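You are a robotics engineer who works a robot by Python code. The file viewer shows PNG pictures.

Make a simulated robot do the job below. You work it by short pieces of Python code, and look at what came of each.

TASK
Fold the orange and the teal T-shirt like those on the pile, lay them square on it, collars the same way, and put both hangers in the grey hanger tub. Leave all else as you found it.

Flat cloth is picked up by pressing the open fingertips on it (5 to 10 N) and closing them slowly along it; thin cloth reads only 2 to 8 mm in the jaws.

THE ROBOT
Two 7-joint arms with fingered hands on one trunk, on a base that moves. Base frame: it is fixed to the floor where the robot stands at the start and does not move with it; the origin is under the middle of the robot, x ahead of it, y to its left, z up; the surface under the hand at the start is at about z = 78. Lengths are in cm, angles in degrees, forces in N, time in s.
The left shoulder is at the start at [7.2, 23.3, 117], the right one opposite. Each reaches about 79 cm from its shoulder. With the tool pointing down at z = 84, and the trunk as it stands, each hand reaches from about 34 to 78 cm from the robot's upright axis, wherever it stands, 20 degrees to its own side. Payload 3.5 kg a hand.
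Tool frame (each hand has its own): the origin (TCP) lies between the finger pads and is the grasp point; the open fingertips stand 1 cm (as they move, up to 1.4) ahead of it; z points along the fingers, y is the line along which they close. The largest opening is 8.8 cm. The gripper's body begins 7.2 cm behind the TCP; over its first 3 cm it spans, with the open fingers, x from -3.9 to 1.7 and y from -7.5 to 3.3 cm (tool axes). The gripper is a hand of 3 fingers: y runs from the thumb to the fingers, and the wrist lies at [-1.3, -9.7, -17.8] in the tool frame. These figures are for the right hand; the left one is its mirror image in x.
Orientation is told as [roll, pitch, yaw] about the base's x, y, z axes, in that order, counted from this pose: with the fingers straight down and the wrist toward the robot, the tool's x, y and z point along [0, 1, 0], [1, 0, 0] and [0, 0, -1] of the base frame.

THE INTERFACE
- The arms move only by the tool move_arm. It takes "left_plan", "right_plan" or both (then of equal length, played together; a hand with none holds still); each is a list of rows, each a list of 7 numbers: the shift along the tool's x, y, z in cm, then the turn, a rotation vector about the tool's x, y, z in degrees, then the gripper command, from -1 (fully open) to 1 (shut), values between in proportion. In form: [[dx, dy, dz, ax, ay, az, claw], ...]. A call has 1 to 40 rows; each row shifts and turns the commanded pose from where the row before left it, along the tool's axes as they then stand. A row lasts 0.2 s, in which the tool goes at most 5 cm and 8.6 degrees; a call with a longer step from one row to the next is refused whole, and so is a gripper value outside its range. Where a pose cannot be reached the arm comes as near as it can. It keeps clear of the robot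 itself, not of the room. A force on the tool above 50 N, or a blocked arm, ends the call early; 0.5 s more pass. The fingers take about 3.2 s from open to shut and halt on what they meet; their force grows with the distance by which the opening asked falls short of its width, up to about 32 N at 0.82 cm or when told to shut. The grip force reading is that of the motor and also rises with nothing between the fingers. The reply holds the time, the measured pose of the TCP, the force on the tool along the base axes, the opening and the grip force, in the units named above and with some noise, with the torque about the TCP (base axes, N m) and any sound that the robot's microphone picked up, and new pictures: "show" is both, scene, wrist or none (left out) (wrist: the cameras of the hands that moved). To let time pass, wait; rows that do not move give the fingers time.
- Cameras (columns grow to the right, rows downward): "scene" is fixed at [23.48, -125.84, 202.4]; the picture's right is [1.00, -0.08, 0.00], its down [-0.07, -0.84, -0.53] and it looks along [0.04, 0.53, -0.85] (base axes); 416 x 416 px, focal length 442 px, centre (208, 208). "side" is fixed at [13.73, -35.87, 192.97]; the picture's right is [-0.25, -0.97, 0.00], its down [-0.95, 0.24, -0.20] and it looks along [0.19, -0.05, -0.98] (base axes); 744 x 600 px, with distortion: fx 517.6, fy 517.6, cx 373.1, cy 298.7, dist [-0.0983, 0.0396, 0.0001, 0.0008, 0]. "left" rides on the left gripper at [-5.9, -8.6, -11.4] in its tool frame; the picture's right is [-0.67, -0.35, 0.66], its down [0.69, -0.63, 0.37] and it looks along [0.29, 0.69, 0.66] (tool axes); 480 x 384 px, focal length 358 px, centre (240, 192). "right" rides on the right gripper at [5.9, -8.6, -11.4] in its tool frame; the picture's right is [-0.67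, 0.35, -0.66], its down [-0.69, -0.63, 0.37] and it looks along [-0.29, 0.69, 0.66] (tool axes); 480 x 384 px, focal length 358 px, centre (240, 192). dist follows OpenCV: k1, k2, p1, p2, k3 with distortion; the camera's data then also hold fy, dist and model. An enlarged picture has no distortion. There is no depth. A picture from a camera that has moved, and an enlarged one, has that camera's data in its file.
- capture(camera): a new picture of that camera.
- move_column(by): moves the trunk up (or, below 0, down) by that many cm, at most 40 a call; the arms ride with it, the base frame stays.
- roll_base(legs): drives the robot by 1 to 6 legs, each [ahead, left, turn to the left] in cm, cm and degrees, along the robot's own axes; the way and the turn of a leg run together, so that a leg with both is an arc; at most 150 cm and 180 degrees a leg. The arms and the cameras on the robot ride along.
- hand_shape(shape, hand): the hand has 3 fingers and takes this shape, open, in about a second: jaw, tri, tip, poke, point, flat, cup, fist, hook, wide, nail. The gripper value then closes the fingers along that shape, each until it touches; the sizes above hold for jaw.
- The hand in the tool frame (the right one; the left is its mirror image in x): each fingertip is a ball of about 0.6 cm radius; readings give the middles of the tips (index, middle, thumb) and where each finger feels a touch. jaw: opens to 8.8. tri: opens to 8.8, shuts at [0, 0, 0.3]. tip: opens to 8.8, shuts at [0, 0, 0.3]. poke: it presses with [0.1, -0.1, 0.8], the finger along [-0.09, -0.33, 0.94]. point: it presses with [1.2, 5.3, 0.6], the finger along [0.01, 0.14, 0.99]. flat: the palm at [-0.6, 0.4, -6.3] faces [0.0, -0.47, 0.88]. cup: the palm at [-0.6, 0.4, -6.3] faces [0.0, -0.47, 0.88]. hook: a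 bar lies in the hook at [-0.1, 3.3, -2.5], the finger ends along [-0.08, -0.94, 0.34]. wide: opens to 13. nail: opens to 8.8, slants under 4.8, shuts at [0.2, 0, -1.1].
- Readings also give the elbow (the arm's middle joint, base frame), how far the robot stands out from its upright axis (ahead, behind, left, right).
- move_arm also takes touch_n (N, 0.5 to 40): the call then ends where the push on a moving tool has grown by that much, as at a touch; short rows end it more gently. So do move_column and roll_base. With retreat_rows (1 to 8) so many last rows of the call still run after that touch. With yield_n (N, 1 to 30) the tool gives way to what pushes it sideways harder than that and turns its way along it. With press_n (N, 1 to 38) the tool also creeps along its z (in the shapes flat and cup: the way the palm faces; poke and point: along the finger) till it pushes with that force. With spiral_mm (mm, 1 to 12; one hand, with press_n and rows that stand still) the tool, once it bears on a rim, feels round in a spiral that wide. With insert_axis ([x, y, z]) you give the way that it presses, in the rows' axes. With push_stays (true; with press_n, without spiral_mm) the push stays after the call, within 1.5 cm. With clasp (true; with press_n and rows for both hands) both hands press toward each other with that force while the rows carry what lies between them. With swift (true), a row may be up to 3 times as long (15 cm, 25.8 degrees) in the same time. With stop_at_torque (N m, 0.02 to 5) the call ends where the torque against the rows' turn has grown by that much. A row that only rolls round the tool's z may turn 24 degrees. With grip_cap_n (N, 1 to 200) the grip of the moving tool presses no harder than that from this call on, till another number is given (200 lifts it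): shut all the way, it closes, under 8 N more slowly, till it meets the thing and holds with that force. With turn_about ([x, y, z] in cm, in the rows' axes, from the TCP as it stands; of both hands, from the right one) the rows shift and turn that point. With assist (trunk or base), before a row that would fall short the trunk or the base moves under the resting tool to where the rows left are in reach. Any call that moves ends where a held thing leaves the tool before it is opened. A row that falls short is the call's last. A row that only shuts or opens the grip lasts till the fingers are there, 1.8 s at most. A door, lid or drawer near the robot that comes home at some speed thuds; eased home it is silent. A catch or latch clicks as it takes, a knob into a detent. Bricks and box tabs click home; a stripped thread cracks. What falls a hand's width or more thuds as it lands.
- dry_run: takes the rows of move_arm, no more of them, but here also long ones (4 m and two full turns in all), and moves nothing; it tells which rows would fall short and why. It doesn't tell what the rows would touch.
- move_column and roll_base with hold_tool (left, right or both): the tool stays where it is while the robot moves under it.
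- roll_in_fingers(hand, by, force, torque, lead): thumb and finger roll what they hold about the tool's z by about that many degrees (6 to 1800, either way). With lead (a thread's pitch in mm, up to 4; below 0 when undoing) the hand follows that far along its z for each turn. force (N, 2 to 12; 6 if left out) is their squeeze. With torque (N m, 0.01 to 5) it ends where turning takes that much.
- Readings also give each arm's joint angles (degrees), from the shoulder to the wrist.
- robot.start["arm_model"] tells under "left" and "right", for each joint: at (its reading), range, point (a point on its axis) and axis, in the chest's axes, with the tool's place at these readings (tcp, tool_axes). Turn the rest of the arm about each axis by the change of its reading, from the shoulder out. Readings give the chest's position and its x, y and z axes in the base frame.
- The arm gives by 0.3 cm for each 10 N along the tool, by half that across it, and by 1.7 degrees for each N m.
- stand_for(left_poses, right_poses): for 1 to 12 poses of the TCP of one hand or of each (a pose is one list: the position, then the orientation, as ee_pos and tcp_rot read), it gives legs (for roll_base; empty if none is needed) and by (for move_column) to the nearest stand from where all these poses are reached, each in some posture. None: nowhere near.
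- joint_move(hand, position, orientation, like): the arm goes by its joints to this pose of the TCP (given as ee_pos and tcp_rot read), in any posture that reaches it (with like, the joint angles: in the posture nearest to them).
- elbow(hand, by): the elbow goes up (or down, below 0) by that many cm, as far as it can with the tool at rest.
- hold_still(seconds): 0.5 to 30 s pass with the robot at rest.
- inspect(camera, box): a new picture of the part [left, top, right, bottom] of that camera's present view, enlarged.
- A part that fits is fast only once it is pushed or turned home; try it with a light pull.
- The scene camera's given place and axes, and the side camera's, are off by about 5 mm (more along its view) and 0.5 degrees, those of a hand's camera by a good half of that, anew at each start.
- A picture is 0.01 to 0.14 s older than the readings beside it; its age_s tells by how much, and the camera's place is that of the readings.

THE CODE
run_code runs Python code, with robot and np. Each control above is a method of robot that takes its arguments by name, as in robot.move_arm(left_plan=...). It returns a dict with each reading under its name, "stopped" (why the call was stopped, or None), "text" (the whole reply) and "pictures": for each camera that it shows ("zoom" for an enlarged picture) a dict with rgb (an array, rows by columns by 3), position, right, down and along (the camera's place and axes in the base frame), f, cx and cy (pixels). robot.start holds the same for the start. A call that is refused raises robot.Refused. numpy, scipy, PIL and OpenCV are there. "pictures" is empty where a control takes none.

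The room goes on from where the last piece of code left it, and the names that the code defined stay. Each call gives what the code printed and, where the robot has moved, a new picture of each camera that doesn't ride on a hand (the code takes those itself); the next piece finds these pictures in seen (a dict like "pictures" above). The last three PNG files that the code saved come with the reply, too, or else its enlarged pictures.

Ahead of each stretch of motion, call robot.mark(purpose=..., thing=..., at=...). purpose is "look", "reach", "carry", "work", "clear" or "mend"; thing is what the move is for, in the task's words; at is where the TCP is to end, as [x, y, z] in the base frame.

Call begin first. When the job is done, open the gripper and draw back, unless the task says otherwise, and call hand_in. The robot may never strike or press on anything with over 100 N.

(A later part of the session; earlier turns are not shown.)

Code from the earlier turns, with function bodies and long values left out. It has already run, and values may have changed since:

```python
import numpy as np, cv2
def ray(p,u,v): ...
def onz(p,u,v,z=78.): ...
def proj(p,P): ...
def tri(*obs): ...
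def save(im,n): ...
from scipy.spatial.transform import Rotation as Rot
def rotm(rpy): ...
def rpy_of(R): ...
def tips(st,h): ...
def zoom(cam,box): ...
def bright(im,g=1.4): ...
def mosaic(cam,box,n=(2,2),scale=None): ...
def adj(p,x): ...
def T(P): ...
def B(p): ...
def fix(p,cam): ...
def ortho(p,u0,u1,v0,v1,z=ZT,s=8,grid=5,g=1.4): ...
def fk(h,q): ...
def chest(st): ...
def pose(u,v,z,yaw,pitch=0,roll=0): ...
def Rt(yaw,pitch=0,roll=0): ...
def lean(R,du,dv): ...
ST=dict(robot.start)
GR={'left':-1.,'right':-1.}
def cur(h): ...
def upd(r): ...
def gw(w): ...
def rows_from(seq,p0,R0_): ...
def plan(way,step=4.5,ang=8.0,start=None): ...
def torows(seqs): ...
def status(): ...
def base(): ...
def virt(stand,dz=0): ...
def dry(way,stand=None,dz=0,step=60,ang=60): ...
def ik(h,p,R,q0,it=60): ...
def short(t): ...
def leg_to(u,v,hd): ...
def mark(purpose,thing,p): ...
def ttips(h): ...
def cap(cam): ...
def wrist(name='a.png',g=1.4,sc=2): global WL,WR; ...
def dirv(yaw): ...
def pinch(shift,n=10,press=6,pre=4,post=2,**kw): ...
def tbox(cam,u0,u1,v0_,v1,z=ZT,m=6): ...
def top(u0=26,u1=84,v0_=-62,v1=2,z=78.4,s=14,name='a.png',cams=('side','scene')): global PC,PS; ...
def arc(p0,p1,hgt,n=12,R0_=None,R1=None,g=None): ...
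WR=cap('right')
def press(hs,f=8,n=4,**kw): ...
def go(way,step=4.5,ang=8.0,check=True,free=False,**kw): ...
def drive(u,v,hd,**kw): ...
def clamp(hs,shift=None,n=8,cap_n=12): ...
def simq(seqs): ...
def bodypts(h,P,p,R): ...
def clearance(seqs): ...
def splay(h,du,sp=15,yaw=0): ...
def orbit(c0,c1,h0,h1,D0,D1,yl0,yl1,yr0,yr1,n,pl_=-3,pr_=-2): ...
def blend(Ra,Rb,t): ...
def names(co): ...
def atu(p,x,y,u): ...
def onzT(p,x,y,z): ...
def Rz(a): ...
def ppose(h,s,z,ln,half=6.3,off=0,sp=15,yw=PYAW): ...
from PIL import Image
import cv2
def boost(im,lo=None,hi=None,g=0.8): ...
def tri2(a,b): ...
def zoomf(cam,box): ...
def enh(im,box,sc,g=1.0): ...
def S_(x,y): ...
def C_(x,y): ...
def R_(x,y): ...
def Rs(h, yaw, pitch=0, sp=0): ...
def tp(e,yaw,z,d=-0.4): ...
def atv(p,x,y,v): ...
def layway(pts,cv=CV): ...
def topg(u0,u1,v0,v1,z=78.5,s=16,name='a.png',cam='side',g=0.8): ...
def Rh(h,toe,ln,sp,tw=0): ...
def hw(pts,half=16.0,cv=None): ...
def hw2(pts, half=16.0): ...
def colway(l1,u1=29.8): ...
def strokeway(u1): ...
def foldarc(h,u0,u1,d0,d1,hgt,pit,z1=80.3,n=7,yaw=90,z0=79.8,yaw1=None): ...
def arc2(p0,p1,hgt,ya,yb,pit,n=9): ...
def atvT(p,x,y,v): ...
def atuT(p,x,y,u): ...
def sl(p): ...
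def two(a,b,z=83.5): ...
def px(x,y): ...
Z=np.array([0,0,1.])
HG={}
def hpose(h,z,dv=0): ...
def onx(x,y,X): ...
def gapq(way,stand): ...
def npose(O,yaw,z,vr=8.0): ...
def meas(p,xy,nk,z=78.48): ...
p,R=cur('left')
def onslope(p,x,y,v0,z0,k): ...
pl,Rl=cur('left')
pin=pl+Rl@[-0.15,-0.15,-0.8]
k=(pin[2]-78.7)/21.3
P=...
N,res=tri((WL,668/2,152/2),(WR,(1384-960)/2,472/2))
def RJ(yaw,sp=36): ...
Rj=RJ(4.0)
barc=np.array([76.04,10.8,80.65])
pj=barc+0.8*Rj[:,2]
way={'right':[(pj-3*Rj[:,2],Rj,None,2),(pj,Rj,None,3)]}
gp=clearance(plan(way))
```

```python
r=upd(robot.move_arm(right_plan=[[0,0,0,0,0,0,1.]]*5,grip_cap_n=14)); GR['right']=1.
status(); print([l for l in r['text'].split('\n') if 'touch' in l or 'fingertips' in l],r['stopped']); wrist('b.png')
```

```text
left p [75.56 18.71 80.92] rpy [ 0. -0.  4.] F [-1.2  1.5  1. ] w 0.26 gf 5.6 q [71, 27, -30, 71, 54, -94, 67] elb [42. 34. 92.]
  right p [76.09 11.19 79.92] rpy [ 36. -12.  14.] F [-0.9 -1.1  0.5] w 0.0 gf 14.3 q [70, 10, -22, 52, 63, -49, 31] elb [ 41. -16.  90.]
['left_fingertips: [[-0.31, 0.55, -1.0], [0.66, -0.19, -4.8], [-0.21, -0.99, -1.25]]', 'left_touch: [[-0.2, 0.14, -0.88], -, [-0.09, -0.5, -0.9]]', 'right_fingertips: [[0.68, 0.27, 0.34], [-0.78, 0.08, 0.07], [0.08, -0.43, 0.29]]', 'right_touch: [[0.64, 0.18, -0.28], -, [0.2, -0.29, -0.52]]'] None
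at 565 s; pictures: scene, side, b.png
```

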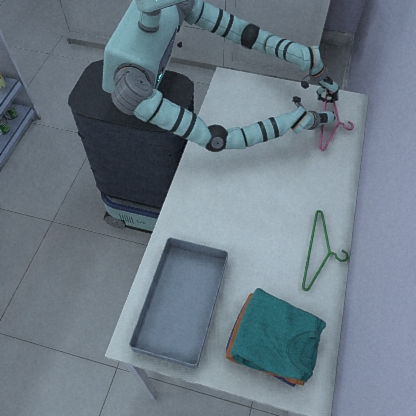

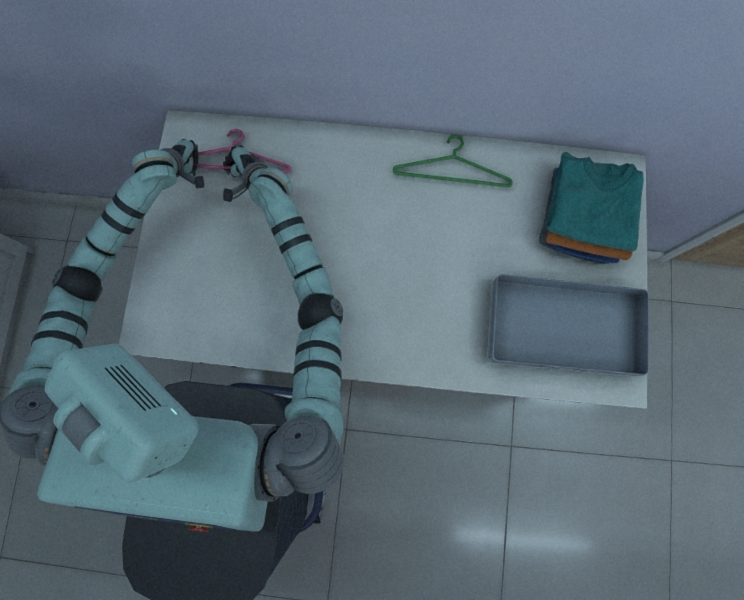

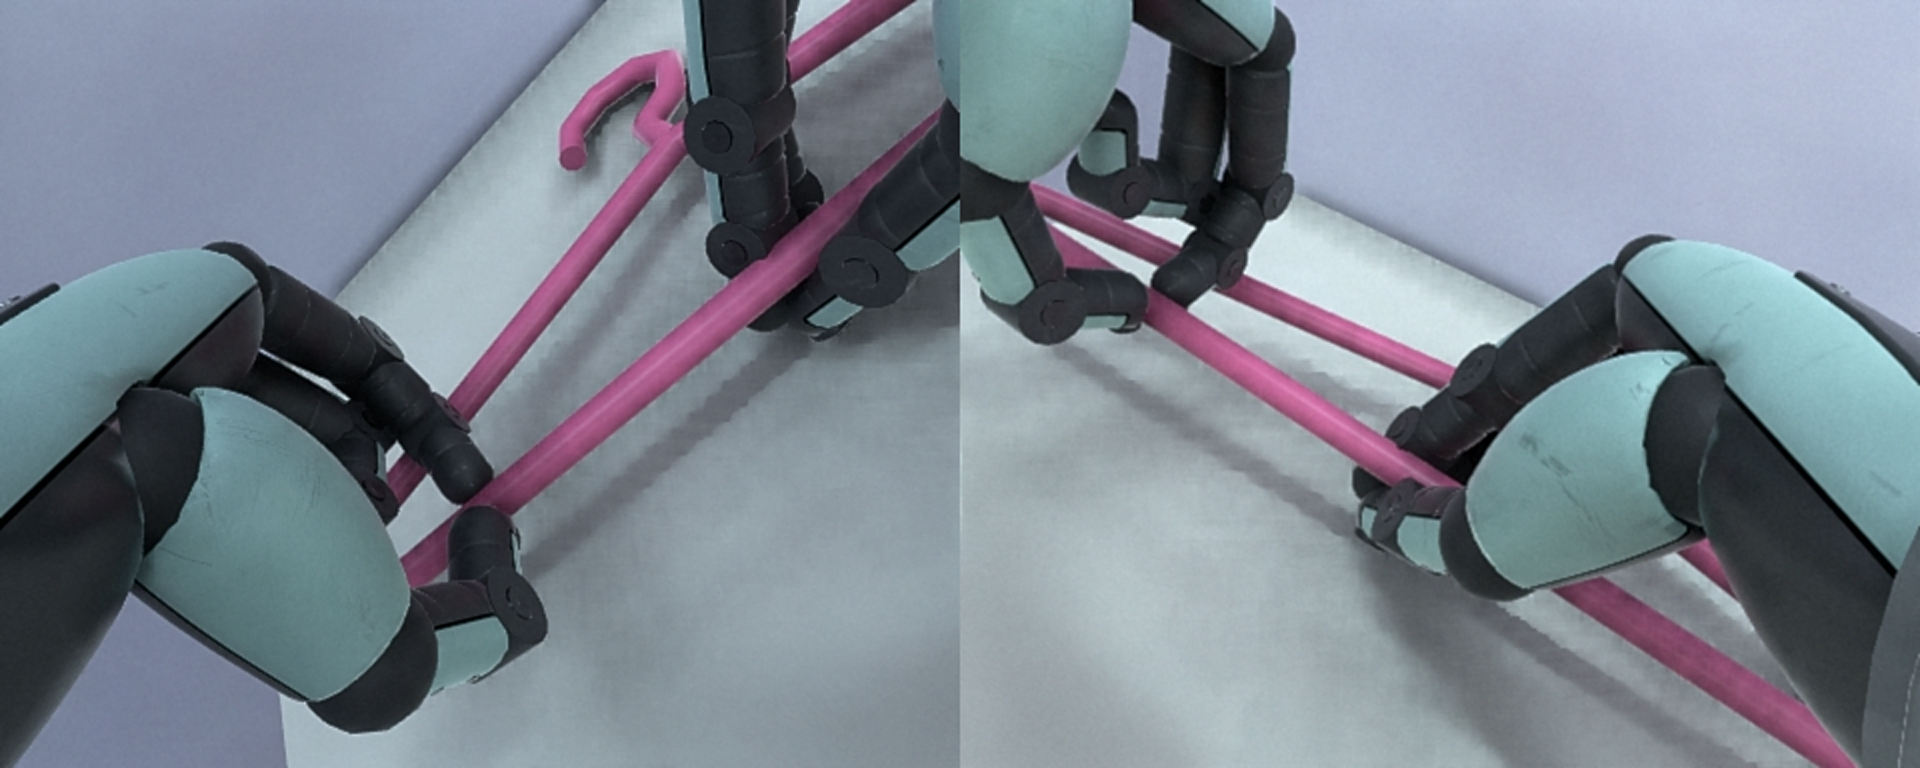

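```python
pl,Rl=cur('left'); pr,Rr=cur('right')
mark('carry','pink hanger',[51,-69.5,81])
way={'left':[(pl,Rl,gw(1.9),3),(pl+[-0.3,1.0,4],Rl,gw(1.9),2),([75,23,88],Rt(2),gw(1.9),2),([75,24,90],Rt(0),gw(1.9),4),([75,24,90],Rt(0),gw(1.9),4)],
     'right':[(pr,Rr,1.,3),(pr,Rr,1.,2),(pr+[0.3,0,2],Rz(11)@splay('right',10,26),1.,2),([78.3,10.9,87],Rz(6)@splay('right',8,10),1.,4),([79,10.5,93],Rt(4,-6),1.,4)]}
clearance(plan(way))
try: go(way)
except RuntimeError as e: print(e)
status(); print([l for l in ST['text'].split('\n') if 'touch' in l or 'fingertips' in l]); wrist('b.png')
z=zoom('scene',tbox('scene',70,90,-5,27,z=87,m=6)); save(cv2.resize(bright(z['rgb'],1.5),None,fx=2,fy=2,interpolation=cv2.INTER_CUBIC),'c.png')
```

```text
arm gap min -0.7 at row 14/15; lowest link z 82.6; ik err 0.01 0.01 end q [  74.   35.  -23.   76.   67. -105.   62.] [103.   2. -28.  29.  43. -80.  59.]
   ["left joints allow a turn about the tool's z of: [70.0, -30.0]", "right joints allow a turn about the tool's z of: [10.0, -40.0]", 'stops so far: 1, the hardest at 55 N']
  left p [74.98 24.06 89.99] rpy [-0.  0.  0.] F [-0.1  0.6  0.3] w 2.04 gf 0.0 q [74, 35, -22, 76, 68, -106, 63] elb [42. 38. 96.]
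  right p [78.94 10.62 93.04] rpy [-0. -6.  4.] F [ 0.2  2.6 -0.3] w 0.0 gf 6.8 q [102, 2, -26, 31, 42, -83, 60] elb [ 44.  -8. 104.]
['left_fingertips: [[-0.2, 1.61, -0.93], [0.77, -0.32, -3.9], [-0.09, -1.68, -1.11]]', 'right_fingertips: [[0.59, 0.15, 0.25], [-1.02, 0.26, 0.18], [-0.05, -0.37, 0.14]]', 'right_touch: [[0.5, 0.12, -1.41], -, [0.26, -0.58, -1.42]]']
at 570 s; pictures: scene, side, b.png, c.png
```

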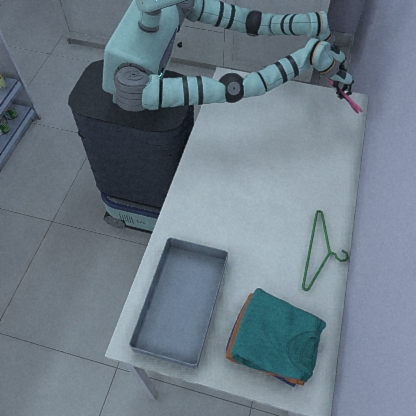

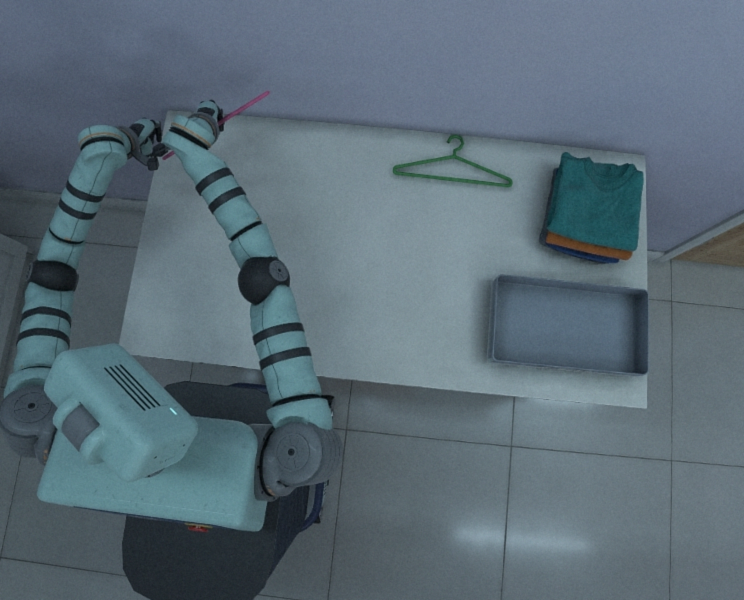

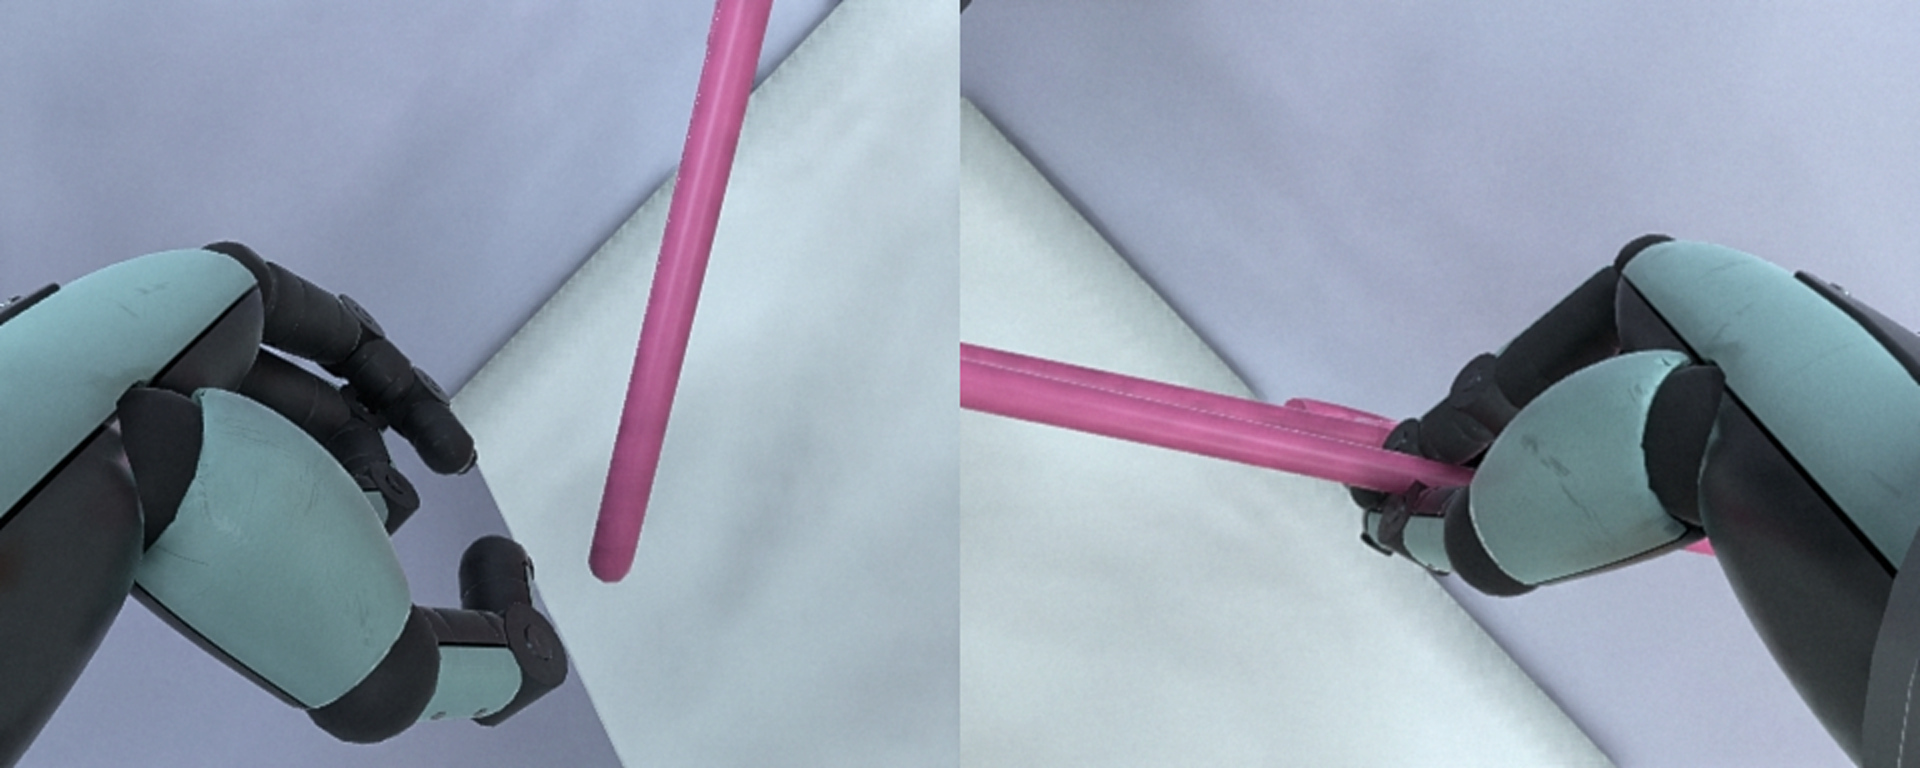

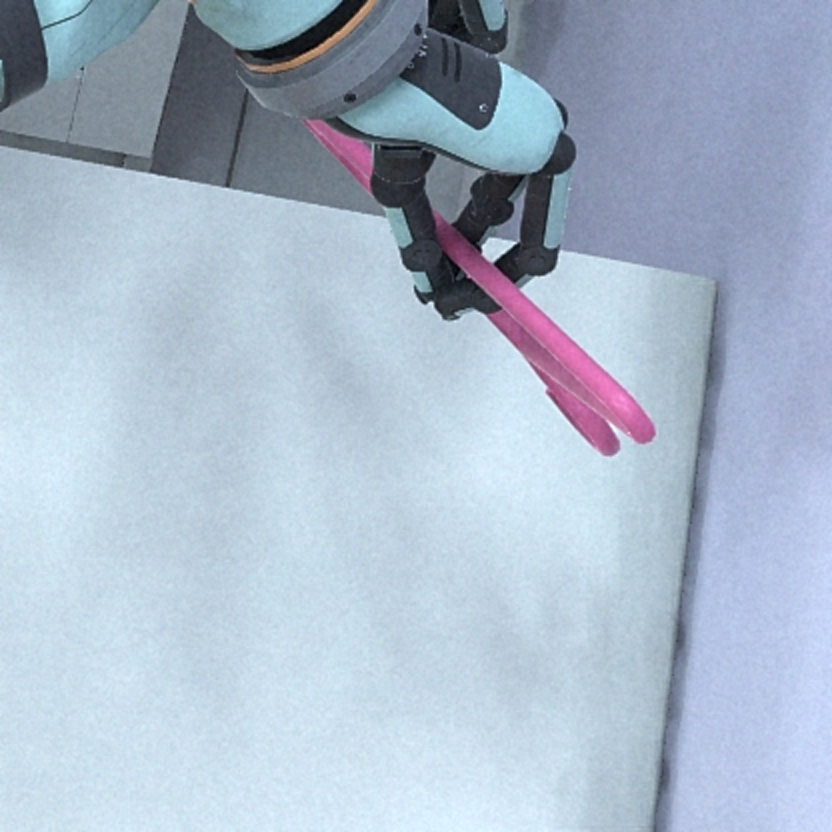

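```python
zf=fix(z,'scene')
ps=zoomf('side',[140,70,290,190]); Image.fromarray(bright(ps['rgb'],1.6)).save('a.png'); print(ps['rgb'].shape)
top(32,62,-92,-48,84.2,13,'b.png')
```

```text
(603, 744, 3)
at 570 s; pictures: a.png, b.png
```

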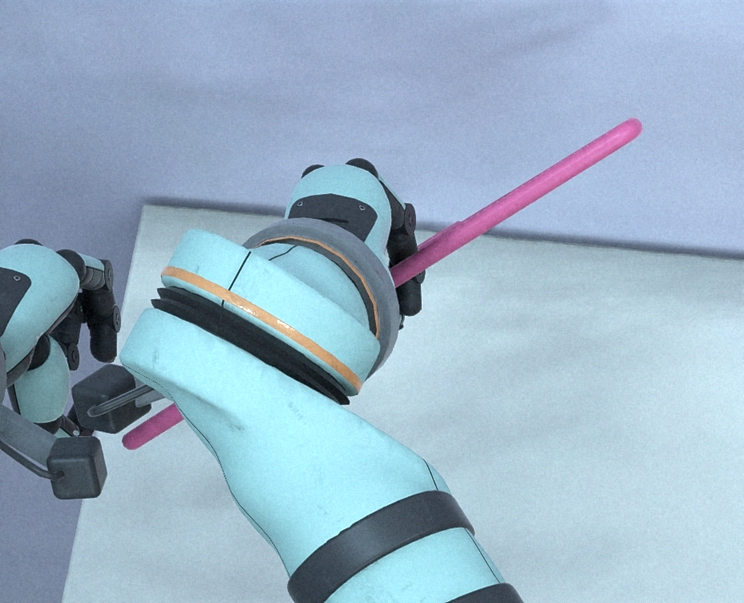

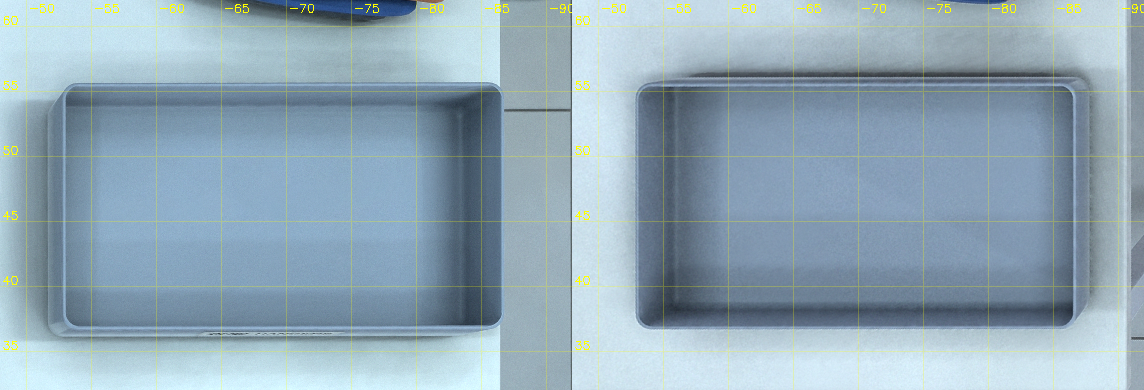

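```python
E1,res=tri((ps,633,127),(zf,646/2,432/2)); E1=T(E1); print('right end',E1.round(1),res)
E2,res=tri((ps,131,441),(WL,610/2,565/2)); E2=T(E2); print('left end',E2.round(1),res)
pr,Rr=cur('right'); C=pr+Rr@[0.38,-0.23,-1.42]; print('contact',C.round(1),'len',np.linalg.norm(E1-E2).round(1),'mid',((E1+E2)/2).round(1))
H1,res=tri((ps,456,228),(zf,606/2,440/2)); print('hook?',T(H1).round(1),res)
H2,res=tri((WR,(1300-960)/2,408/2),(zf,552/2,388/2)); print('hook tip?',T(H2).round(1),res)
```

```text
right end [85.5 -0.7 98.4] [0.01, 0.01]
left end [73.8 23.5 87.7] [0.07, 0.07]
contact [78.5 11.  94.4] len 28.9 mid [79.7 11.4 93. ]
hook? [86.3 10.2 87.3] [0.04, 0.04]
hook tip? [84.3 12.8 87. ] [0.16, 0.16]
at 570 s; pictures: none, as the robot has not moved
```

```python
def levelR(Rr,E,C,lean_=0):
    b=(E-C)/np.linalg.norm(E-C); t=np.array([0,-1.,0]); ax=np.cross(b,t)
    R1=Rot.from_rotvec(ax/np.linalg.norm(ax)*np.arccos(b@t)).as_matrix()@Rr
    cur_ln=np.degrees(np.arctan2(R1[0,2],-R1[2,2]))
    return lean(R1,lean_-cur_ln,0),cur_ln
CT=np.array([0.38,-0.23,-1.42])
Rp,ln=levelR(Rr,E1,C,-6); print('lean after levelling',ln, 'tool z',Rp[:,2].round(2),'tool y',Rp[:,1].round(2))
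print('hook rel',(Rp@Rr.T@(T(H1)-C)).round(1))
Og,yg=HG['right']
for st in [(5.5,-46,0),(4,-46,0),(5.5,-43,0)]:
    way={'right':[(np.array([44,-69.7,98])-Rp@CT,Rp,None),(np.array([42.7,-69.7,81.2])-Rp@CT,Rp,None)],'left':[npose(Og,yg,88,7.3)+(None,),npose(Og,yg,77.4,7.3)+(None,)]}
    print(st,short(dry(way,stand=st))[:300])
    Rj=RJ(yg); pj=Og+[0,0,80.65]+0.8*Rj[:,2]
    way={'right':[(pj,Rj,None)],'left':[npose(Og,yg,81,7.5)+(None,)]}
    print(st,short(dry(way,stand=st))[:300],gapq(way,st))
```

```text
lean after levelling 10.039274460693907 tool z [-0.1   0.23 -0.97] tool y [ 0.86 -0.46 -0.2 ]
hook rel [ 4.5 -2.5 -9.2]
(5.5, -46, 0) right hand would fall short: row 1, 2 (row 1: joint 4, 7 at its end (1 is at the shoulder); short by 1.1 cm and 1.0 degrees; another posture of the arm reaches the last pose; with assist the robot looks for a place from which the rows are in reach)
(5.5, -46, 0) every row is in reach (np.float64(1.3), (19, 19), np.float64(0.0), np.float64(0.0), array([ 73.,   9., -20.,  45.,  60., -45.,  30.]))
(4, -46, 0) right hand would fall short: row 2 (row 2: joint 4, 6, 7 at its end (1 is at the shoulder); short by 14.7 cm and 0.0 degrees; another posture of the arm reaches the last pose; with assist the robot looks for a place from which the rows are in reach)
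(4, -46, 0) every row is in reach (np.float64(1.3), (19, 19), np.float64(0.01), np.float64(0.0), array([ 78.,   8., -18.,  35.,  65., -42.,  21.]))
(5.5, -43, 0) every row is in reach
(5.5, -43, 0) every row is in reach (np.float64(1.3), (19, 19), np.float64(0.0), np.float64(0.0), array([ 70.,  12., -18.,  50.,  63., -48.,  29.]))
at 570 s; pictures: scene, side
```

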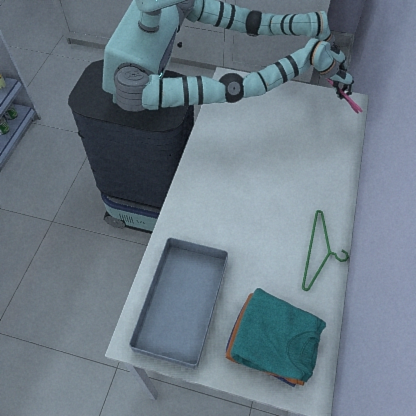

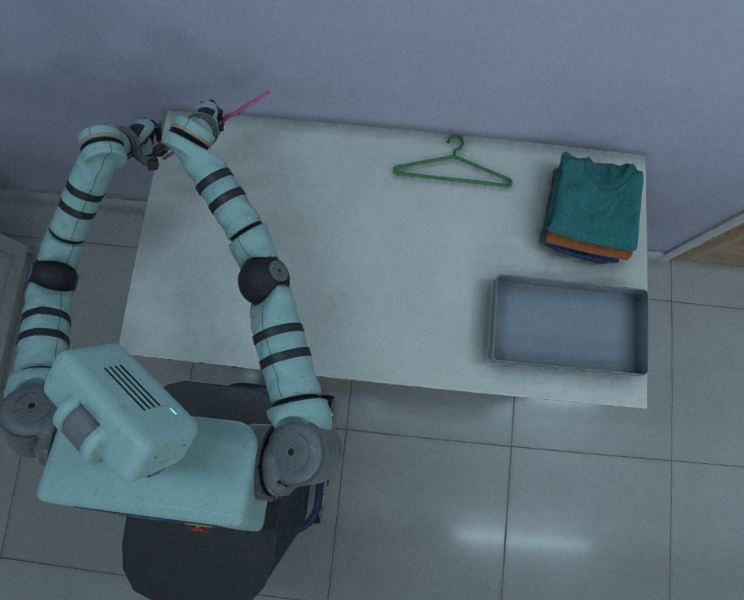

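```python
pl,Rl=cur('left'); pr,Rr=cur('right')
def carryway(st,Rp,ub=45.5):
    f=virt(st)
    return {'right':[(pr+[-7,-10,2.5],Rr,None),f(np.array([ub,-69.7,98])-Rp@CT,Rp)+(None,)],
            'left':[(pl+[-0.5,1.5,2],Rl,None),f(*npose(Og,yg,87,7.3))+(None,)]}
for st in [(5.5,-43,0),(5.5,-40,0),(5.5,-37,0),(4,-40,0)]:
  for ln in (-6,0):
    Rp,_=levelR(Rr,E1,C,ln); f=virt(st); w=carryway(st,Rp)
    w['right'].append(f(np.array([42.7,-69.7,81.2])-Rp@CT,Rp)+(None,)); w['left'].append(f(*npose(Og,yg,77.4,7.3))+(None,))
    sq=plan(w); print(st,ln,len(sq['left']),short(robot.dry_run(**torows(sq))['text'])[:170]); clearance(sq)
```

```text
(5.5, -43, 0) -6 15 right hand would fall short: row 12, 13, 14, 15 (row 12: joint 4 at its end (1 is at the shoulder); short by 1.0 cm and 0.0 degrees; another posture of the arm reaches th
arm gap min 2.2 at row 1/15; lowest link z 82.0; ik err 0.01 5.37 end q [ 79.  18. -35.  47.  48. -75.  55.] [130. -21. 145. 142. -27. -79. -51.]
(5.5, -43, 0) 0 15 right hand would fall short: row 11, 12, 13, 14, 15 (row 11: joint 4 at its end (1 is at the shoulder); short by 1.0 cm and 1.0 degrees; the last pose is in reach with th
arm gap min 2.2 at row 1/15; lowest link z 80.8; ik err 0.01 5.42 end q [ 79.  18. -35.  47.  48. -75.  55.] [128. -21. 145. 142. -19. -83. -52.]
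(5.5, -40, 0) -6 16 every row is in reach
arm gap min 2.2 at row 1/16; lowest link z 82.1; ik err 0.01 4.13 end q [ 82.  14. -37.  41.  47. -74.  57.] [  75.  -21.   87.  142.   34. -162.   18.]
(5.5, -40, 0) 0 16 right hand would fall short: row 14, 15 (row 14: joint 1, 4 at its end (1 is at the shoulder); short by 1.1 cm and 0.0 degrees; the last pose is in reach with the trunk m
arm gap min 2.2 at row 1/16; lowest link z 82.1; ik err 0.01 4.54 end q [ 82.  14. -37.  41.  47. -74.  57.] [  74.  -21.   89.  142.   42. -162.   19.]
(5.5, -37, 0) -6 16 every row is in reach
arm gap min 2.2 at row 1/16; lowest link z 75.7; ik err 0.01 2.32 end q [ 86.   9. -38.  33.  46. -70.  57.] [  51.  -21.   62.  142.   46. -162.   39.]
(5.5, -37, 0) 0 16 every row is in reach
arm gap min 2.2 at row 1/16; lowest link z 75.8; ik err 0.01 2.72 end q [ 86.   9. -38.  33.  46. -70.  57.] [  51.  -21.   66.  142.   50. -159.   36.]
(4, -40, 0) -6 16 every row is in reach
arm gap min 2.2 at row 1/16; lowest link z 82.1; ik err 0.01 4.13 end q [ 87.  10. -37.  28.  47. -66.  50.] [  73.  -21.   85.  142.   36. -162.   21.]
(4, -40, 0) 0 16 every row is in reach
arm gap min 2.2 at row 1/16; lowest link z 73.4; ik err 0.01 3.41 end q [ 87.  10. -37.  28.  47. -66.  50.] [  40.  -21.   47.  142.   48. -155.   48.]
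at 570 s; pictures: scene, side
```

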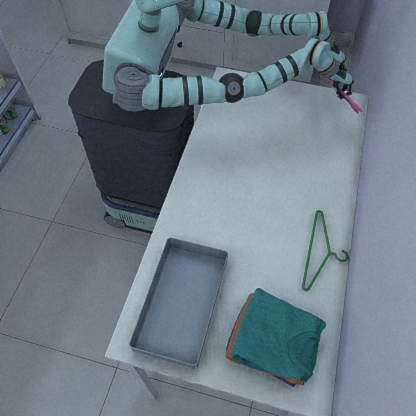

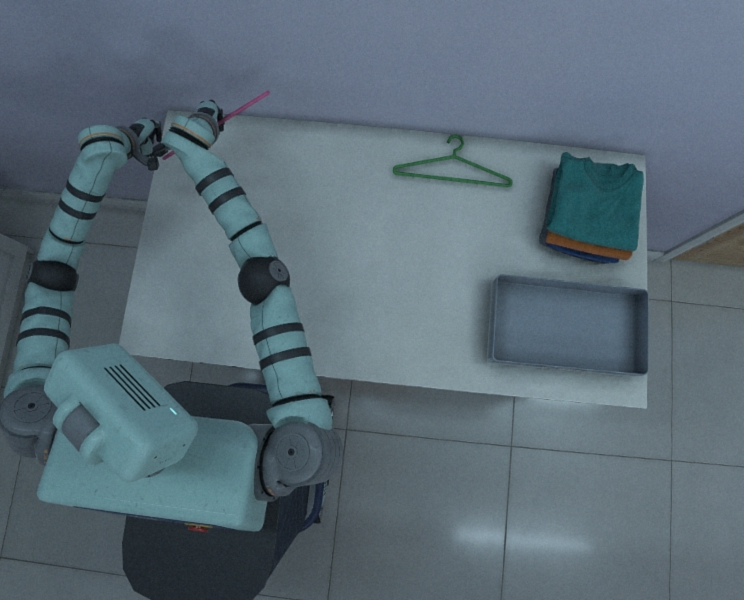

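```python
def carryway(st,Rp,ub=45.5):
    f=virt(st); f2=virt((5.5,-45,0))
    return {'right':[(pr+[-7,-10,2.5],Rr,None),f(np.array([ub,-69.7,97])-Rp@CT,Rp)+(None,)],
            'left':[(pl+[-0.5,1.5,2],Rl,None),f2(*npose(Og,yg,88,7.3))+(None,)]}
for st in [(-10,-45,0),(-14,-45,0),(-18,-45,0)]:
  for ln in (-6,):
    Rp,_=levelR(Rr,E1,C,ln); f=virt(st); w=carryway(st,Rp)
    w['right'].append(f(np.array([42.7,-69.7,81.2])-Rp@CT,Rp)+(None,)); w['left'].append((None,None,None))
    sq=plan(w); print(st,ln,len(sq['left']),short(robot.dry_run(**torows(sq))['text'])[:170]); clearance(sq)
```

```text
(-10, -45, 0) -6 13 every row is in reach
arm gap min 2.2 at row 1/13; lowest link z 75.4; ik err 0.01 0.01 end q [ 84.  23. -29.  55.  57. -93.  58.] [  49.  -15.   32.  117.   26. -138.   55.]
(-14, -45, 0) -6 12 every row is in reach
arm gap min 2.2 at row 1/12; lowest link z 76.1; ik err 0.01 0.01 end q [ 84.  23. -29.  55.  57. -93.  58.] [  43.   22.    2.  106.   66. -139.   97.]
(-18, -45, 0) -6 12 every row is in reach
arm gap min 2.2 at row 1/12; lowest link z 76.6; ik err 0.01 0.01 end q [ 84.  23. -29.  55.  57. -93.  58.] [  50.   11.   12.   96.   48. -133.   79.]
at 570 s; pictures: scene, side
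```

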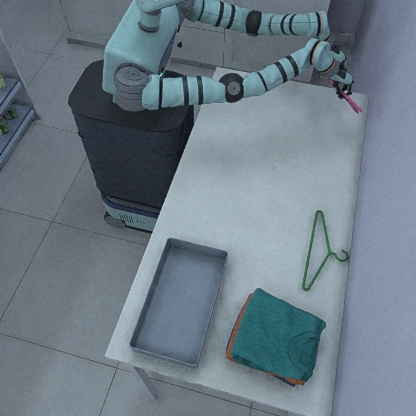

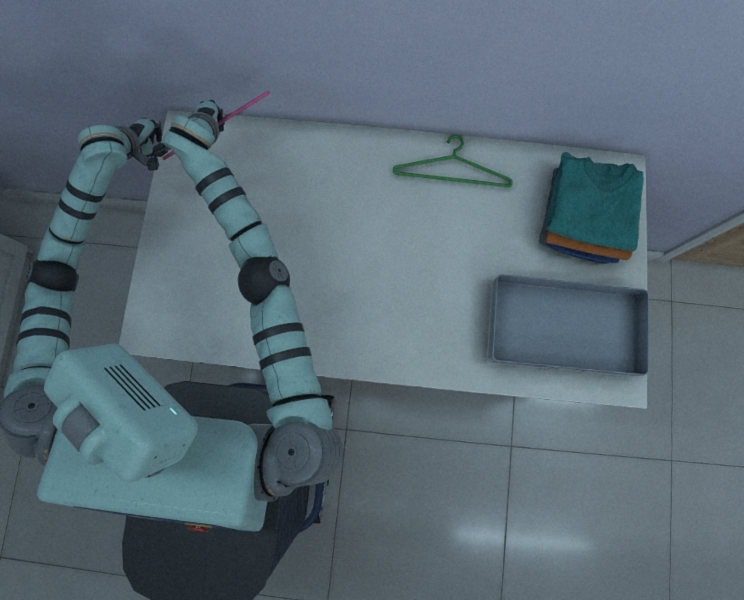

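```python
mark('carry','pink hanger',[42.7,-69.7,80])
way={'right':[(pr+[-5,-8,2],Rr,None),(pr+[-10,-22,4],Rr,None)],'left':[(pl+[-0.5,1.5,1],Rl,None),(pl+[0,0,1],Rl,None)]}
clearance(plan(way)); go(way)
drive(-14,-46,0); status()
Rp,_=levelR(Rr,E1,C,-6)
way={'right':[(np.array([45,-69.7,96.5])-Rp@CT,Rp,None)]}
sq=plan(way,3.5,6); clearance(sq)
o=simq({'right':sq['right'],'left':[(*cur('left'),0)]*len(sq['right'])}); print([o['right'][i][2][3].round() for i in range(len(sq['right']))])
wrist('b.png')
```

```text
arm gap min 1.7 at row 1/7; lowest link z 86.1; ik err 0.00 0.01 end q [  75.   35.  -22.   75.   68. -107.   63.] [  70.   22.   -4.   98.   68. -135.   71.]
   ["left joints allow a turn about the tool's z of: [70.0, -80.0]", "right joints allow a turn about the tool's z of: [90.0, -120.0]", 'stops so far: 1, the hardest at 55 N']
drive [-19.  -50.   -0.4] None [-14.   -45.8    0.61]
  left p [ 56.04 -25.45  91.09] rpy [-0.  0.  1.] F [-0.2 -0.2  0.4] w 2.04 gf 0.0 q [75, 35, -21, 76, 68, -108, 63] elb [ 23. -12.  96.]
  right p [ 50.15 -60.98  96.98] rpy [ 0. -6.  4.] F [-0.8  1.4 -0.9] w 0.0 gf 6.2 q [70, 29, -10, 99, 73, -131, 75] elb [ 23. -76.  93.]
arm gap min 22.4 at row 1/7; lowest link z 86.9; ik err 0.01 0.00 end q [  75.   35.  -22.   75.   68. -107.   63.] [  66.   46.  -12.  102.  111. -157.  132.]
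[array([ 23., -76.,  93.]), array([ 23., -77.,  92.]), array([ 23., -77.,  92.]), array([ 23., -78.,  93.]), array([ 22., -80.,  93.]), array([ 22., -82.,  94.]), array([ 21., -84.,  95.])]
at 576 s; pictures: scene, side, b.png
```

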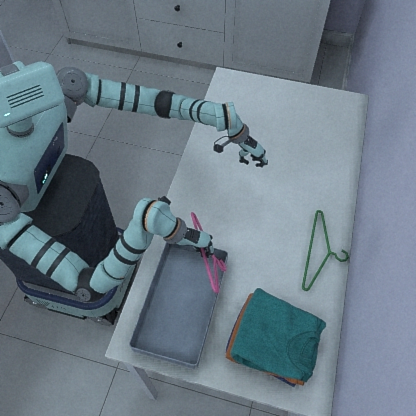

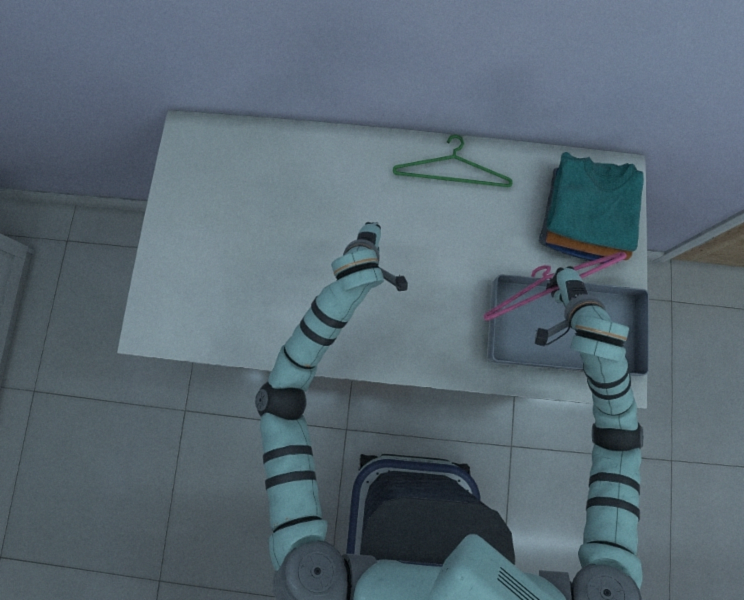

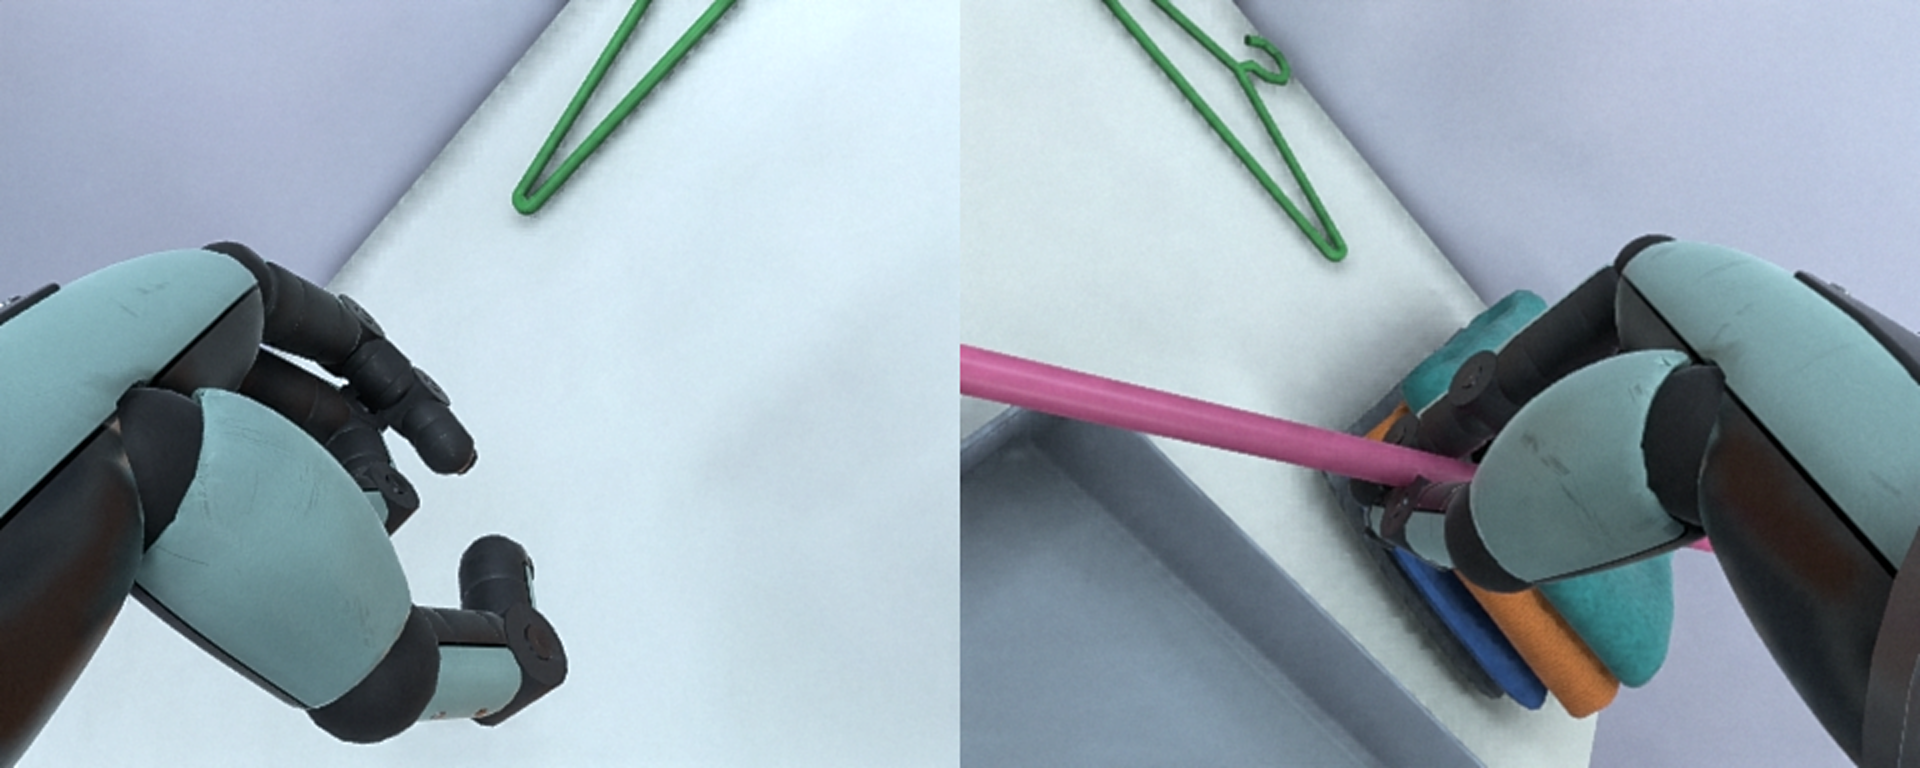

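```python
Rp,_=levelR(Rr,E1,C,-2)
way={'right':[(np.array([44,-69.5,96])-Rp@CT,Rp,None),(np.array([43.3,-69.7,90])-Rp@CT,Rp,None)]}
w2={'right':way['right']+[(np.array([42.7,-69.7,81.2])-Rp@CT,Rp,None)]}
sq=plan(w2,3.5,6); clearance(sq); print(short(robot.dry_run(**torows(sq))['text'])[:200])
o=simq({'right':sq['right'],'left':[(*cur('left'),0)]*len(sq['right'])}); print(o['right'][-1][2][3].round(),o['right'][-1][2][5].round())
go(way,3.5,6); status()
top(32,62,-92,-48,86,13,'a.png'); wrist('b.png')
```

```text
arm gap min 22.5 at row 1/12; lowest link z 76.3; ik err 0.01 0.01 end q [  75.   35.  -22.   75.   68. -107.   63.] [  41.   27.   -3.  110.   64. -131.   98.]
every row is in reach
[ 13. -80.  82.] [ 34. -70.  98.]
   ["right joints allow a turn about the tool's z of: [40.0, -140.0]", 'stops so far: 1, the hardest at 55 N']
  left p [ 56.07 -25.43  91.1 ] rpy [-0.  0.  1.] F [0.7 0.4 0.2] w 2.04 gf 0.0 q [75, 35, -21, 76, 68, -107, 63] elb [ 23. -12.  96.]
  right p [ 43.27 -69.83  88.47] rpy [ 11.   8. -28.] F [-1.9  1.5  1.1] w 0.0 gf 5.9 q [54, 50, -16, 112, 91, -134, 120] elb [ 17. -87.  92.]
at 579 s; pictures: scene, side, a.png, b.png
```

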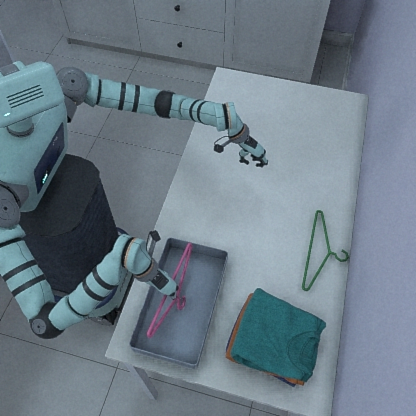

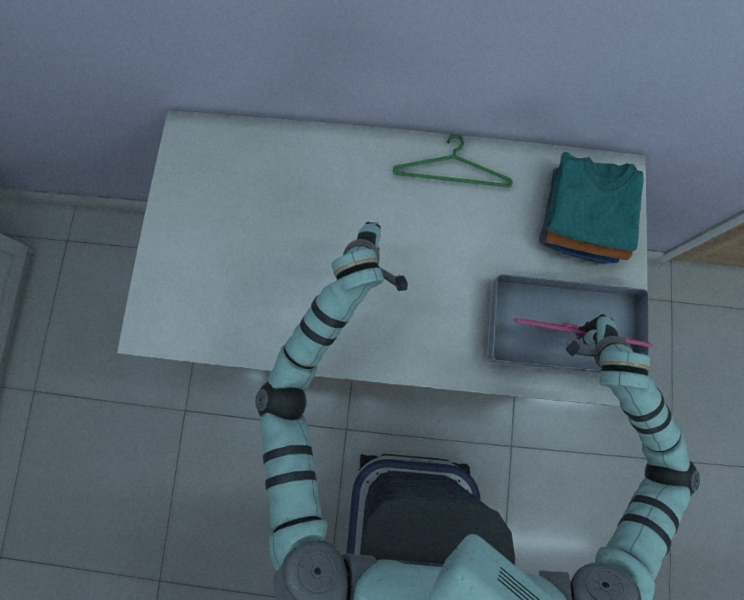

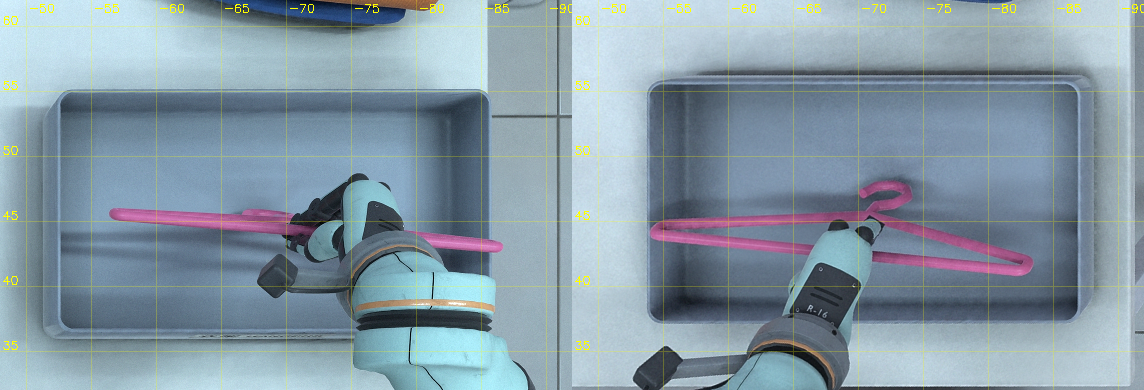

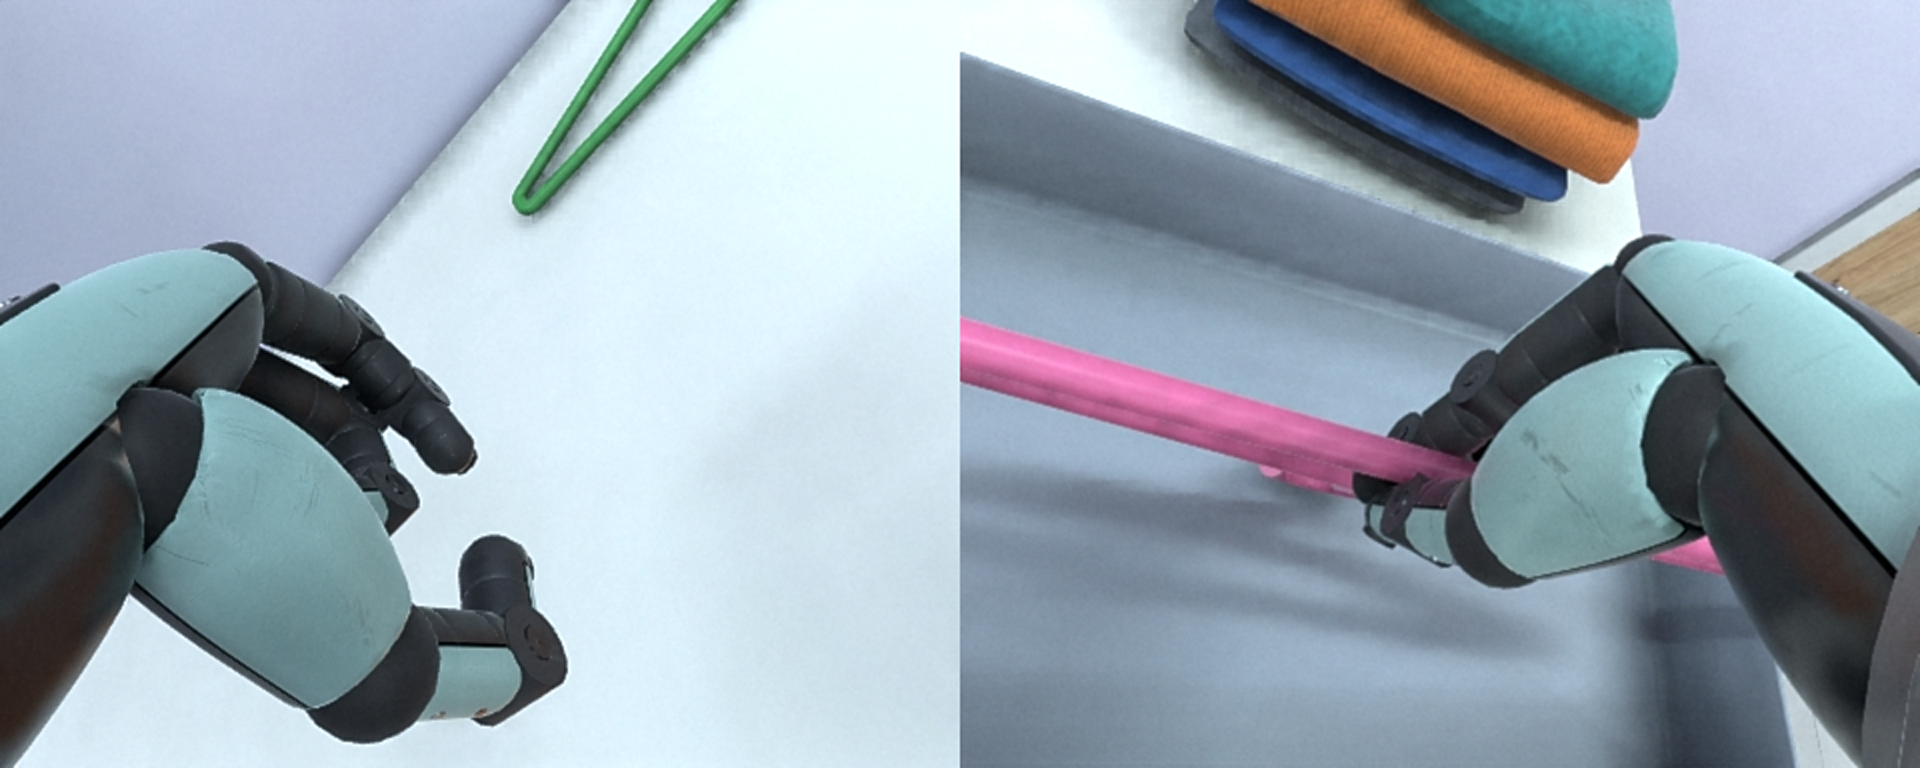

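```python
Rq=Rz(3)@Rp
pts=[(47.2,90.4),(46.6,89.6),(44.8,88.5),(43.0,86.8),(42.7,84),(42.6,81.3)]
way={'right':[(np.array([u,-69.5,z])-Rq@CT,Rq,None) for u,z in pts]}
clearance(plan(way,2,6))
try: go(way,2,6,touch_n=8)
except RuntimeError as e: print(e)
status(); print([l for l in ST['text'].split('\n') if 'right_touch' in l],ttips('right'))
top(32,62,-92,-48,80,13,'a.png'); wrist('b.png')
```

```text
arm gap min 28.0 at row 2/11; lowest link z 80.8; ik err 0.01 0.02 end q [  75.   35.  -22.   75.   68. -107.   62.] [  43.   43.  -15.  110.   72. -119.  104.]
   ["right joints allow a turn about the tool's z of: [40.0, -160.0]", 'stops so far: 1, the hardest at 55 N']
  left p [ 56.06 -25.42  91.06] rpy [-0.  0.  1.] F [0.8 0.5 0.2] w 2.04 gf 0.1 q [75, 35, -22, 76, 68, -107, 63] elb [ 23. -12.  96.]
  right p [ 42.55 -69.51  79.89] rpy [ 11.   8. -25.] F [0.1 1.2 1.4] w 0.0 gf 6.3 q [43, 43, -15, 111, 73, -120, 105] elb [ 13. -86.  87.]
['right_touch: [[0.51, 0.33, -1.99], -, [0.25, -0.47, -2.04]]'] [[ 42.97 -68.94  79.61]
 [ 42.46 -70.43  79.45]
 [ 42.29 -69.49  79.81]]
at 585 s; pictures: scene, side, a.png, b.png
```

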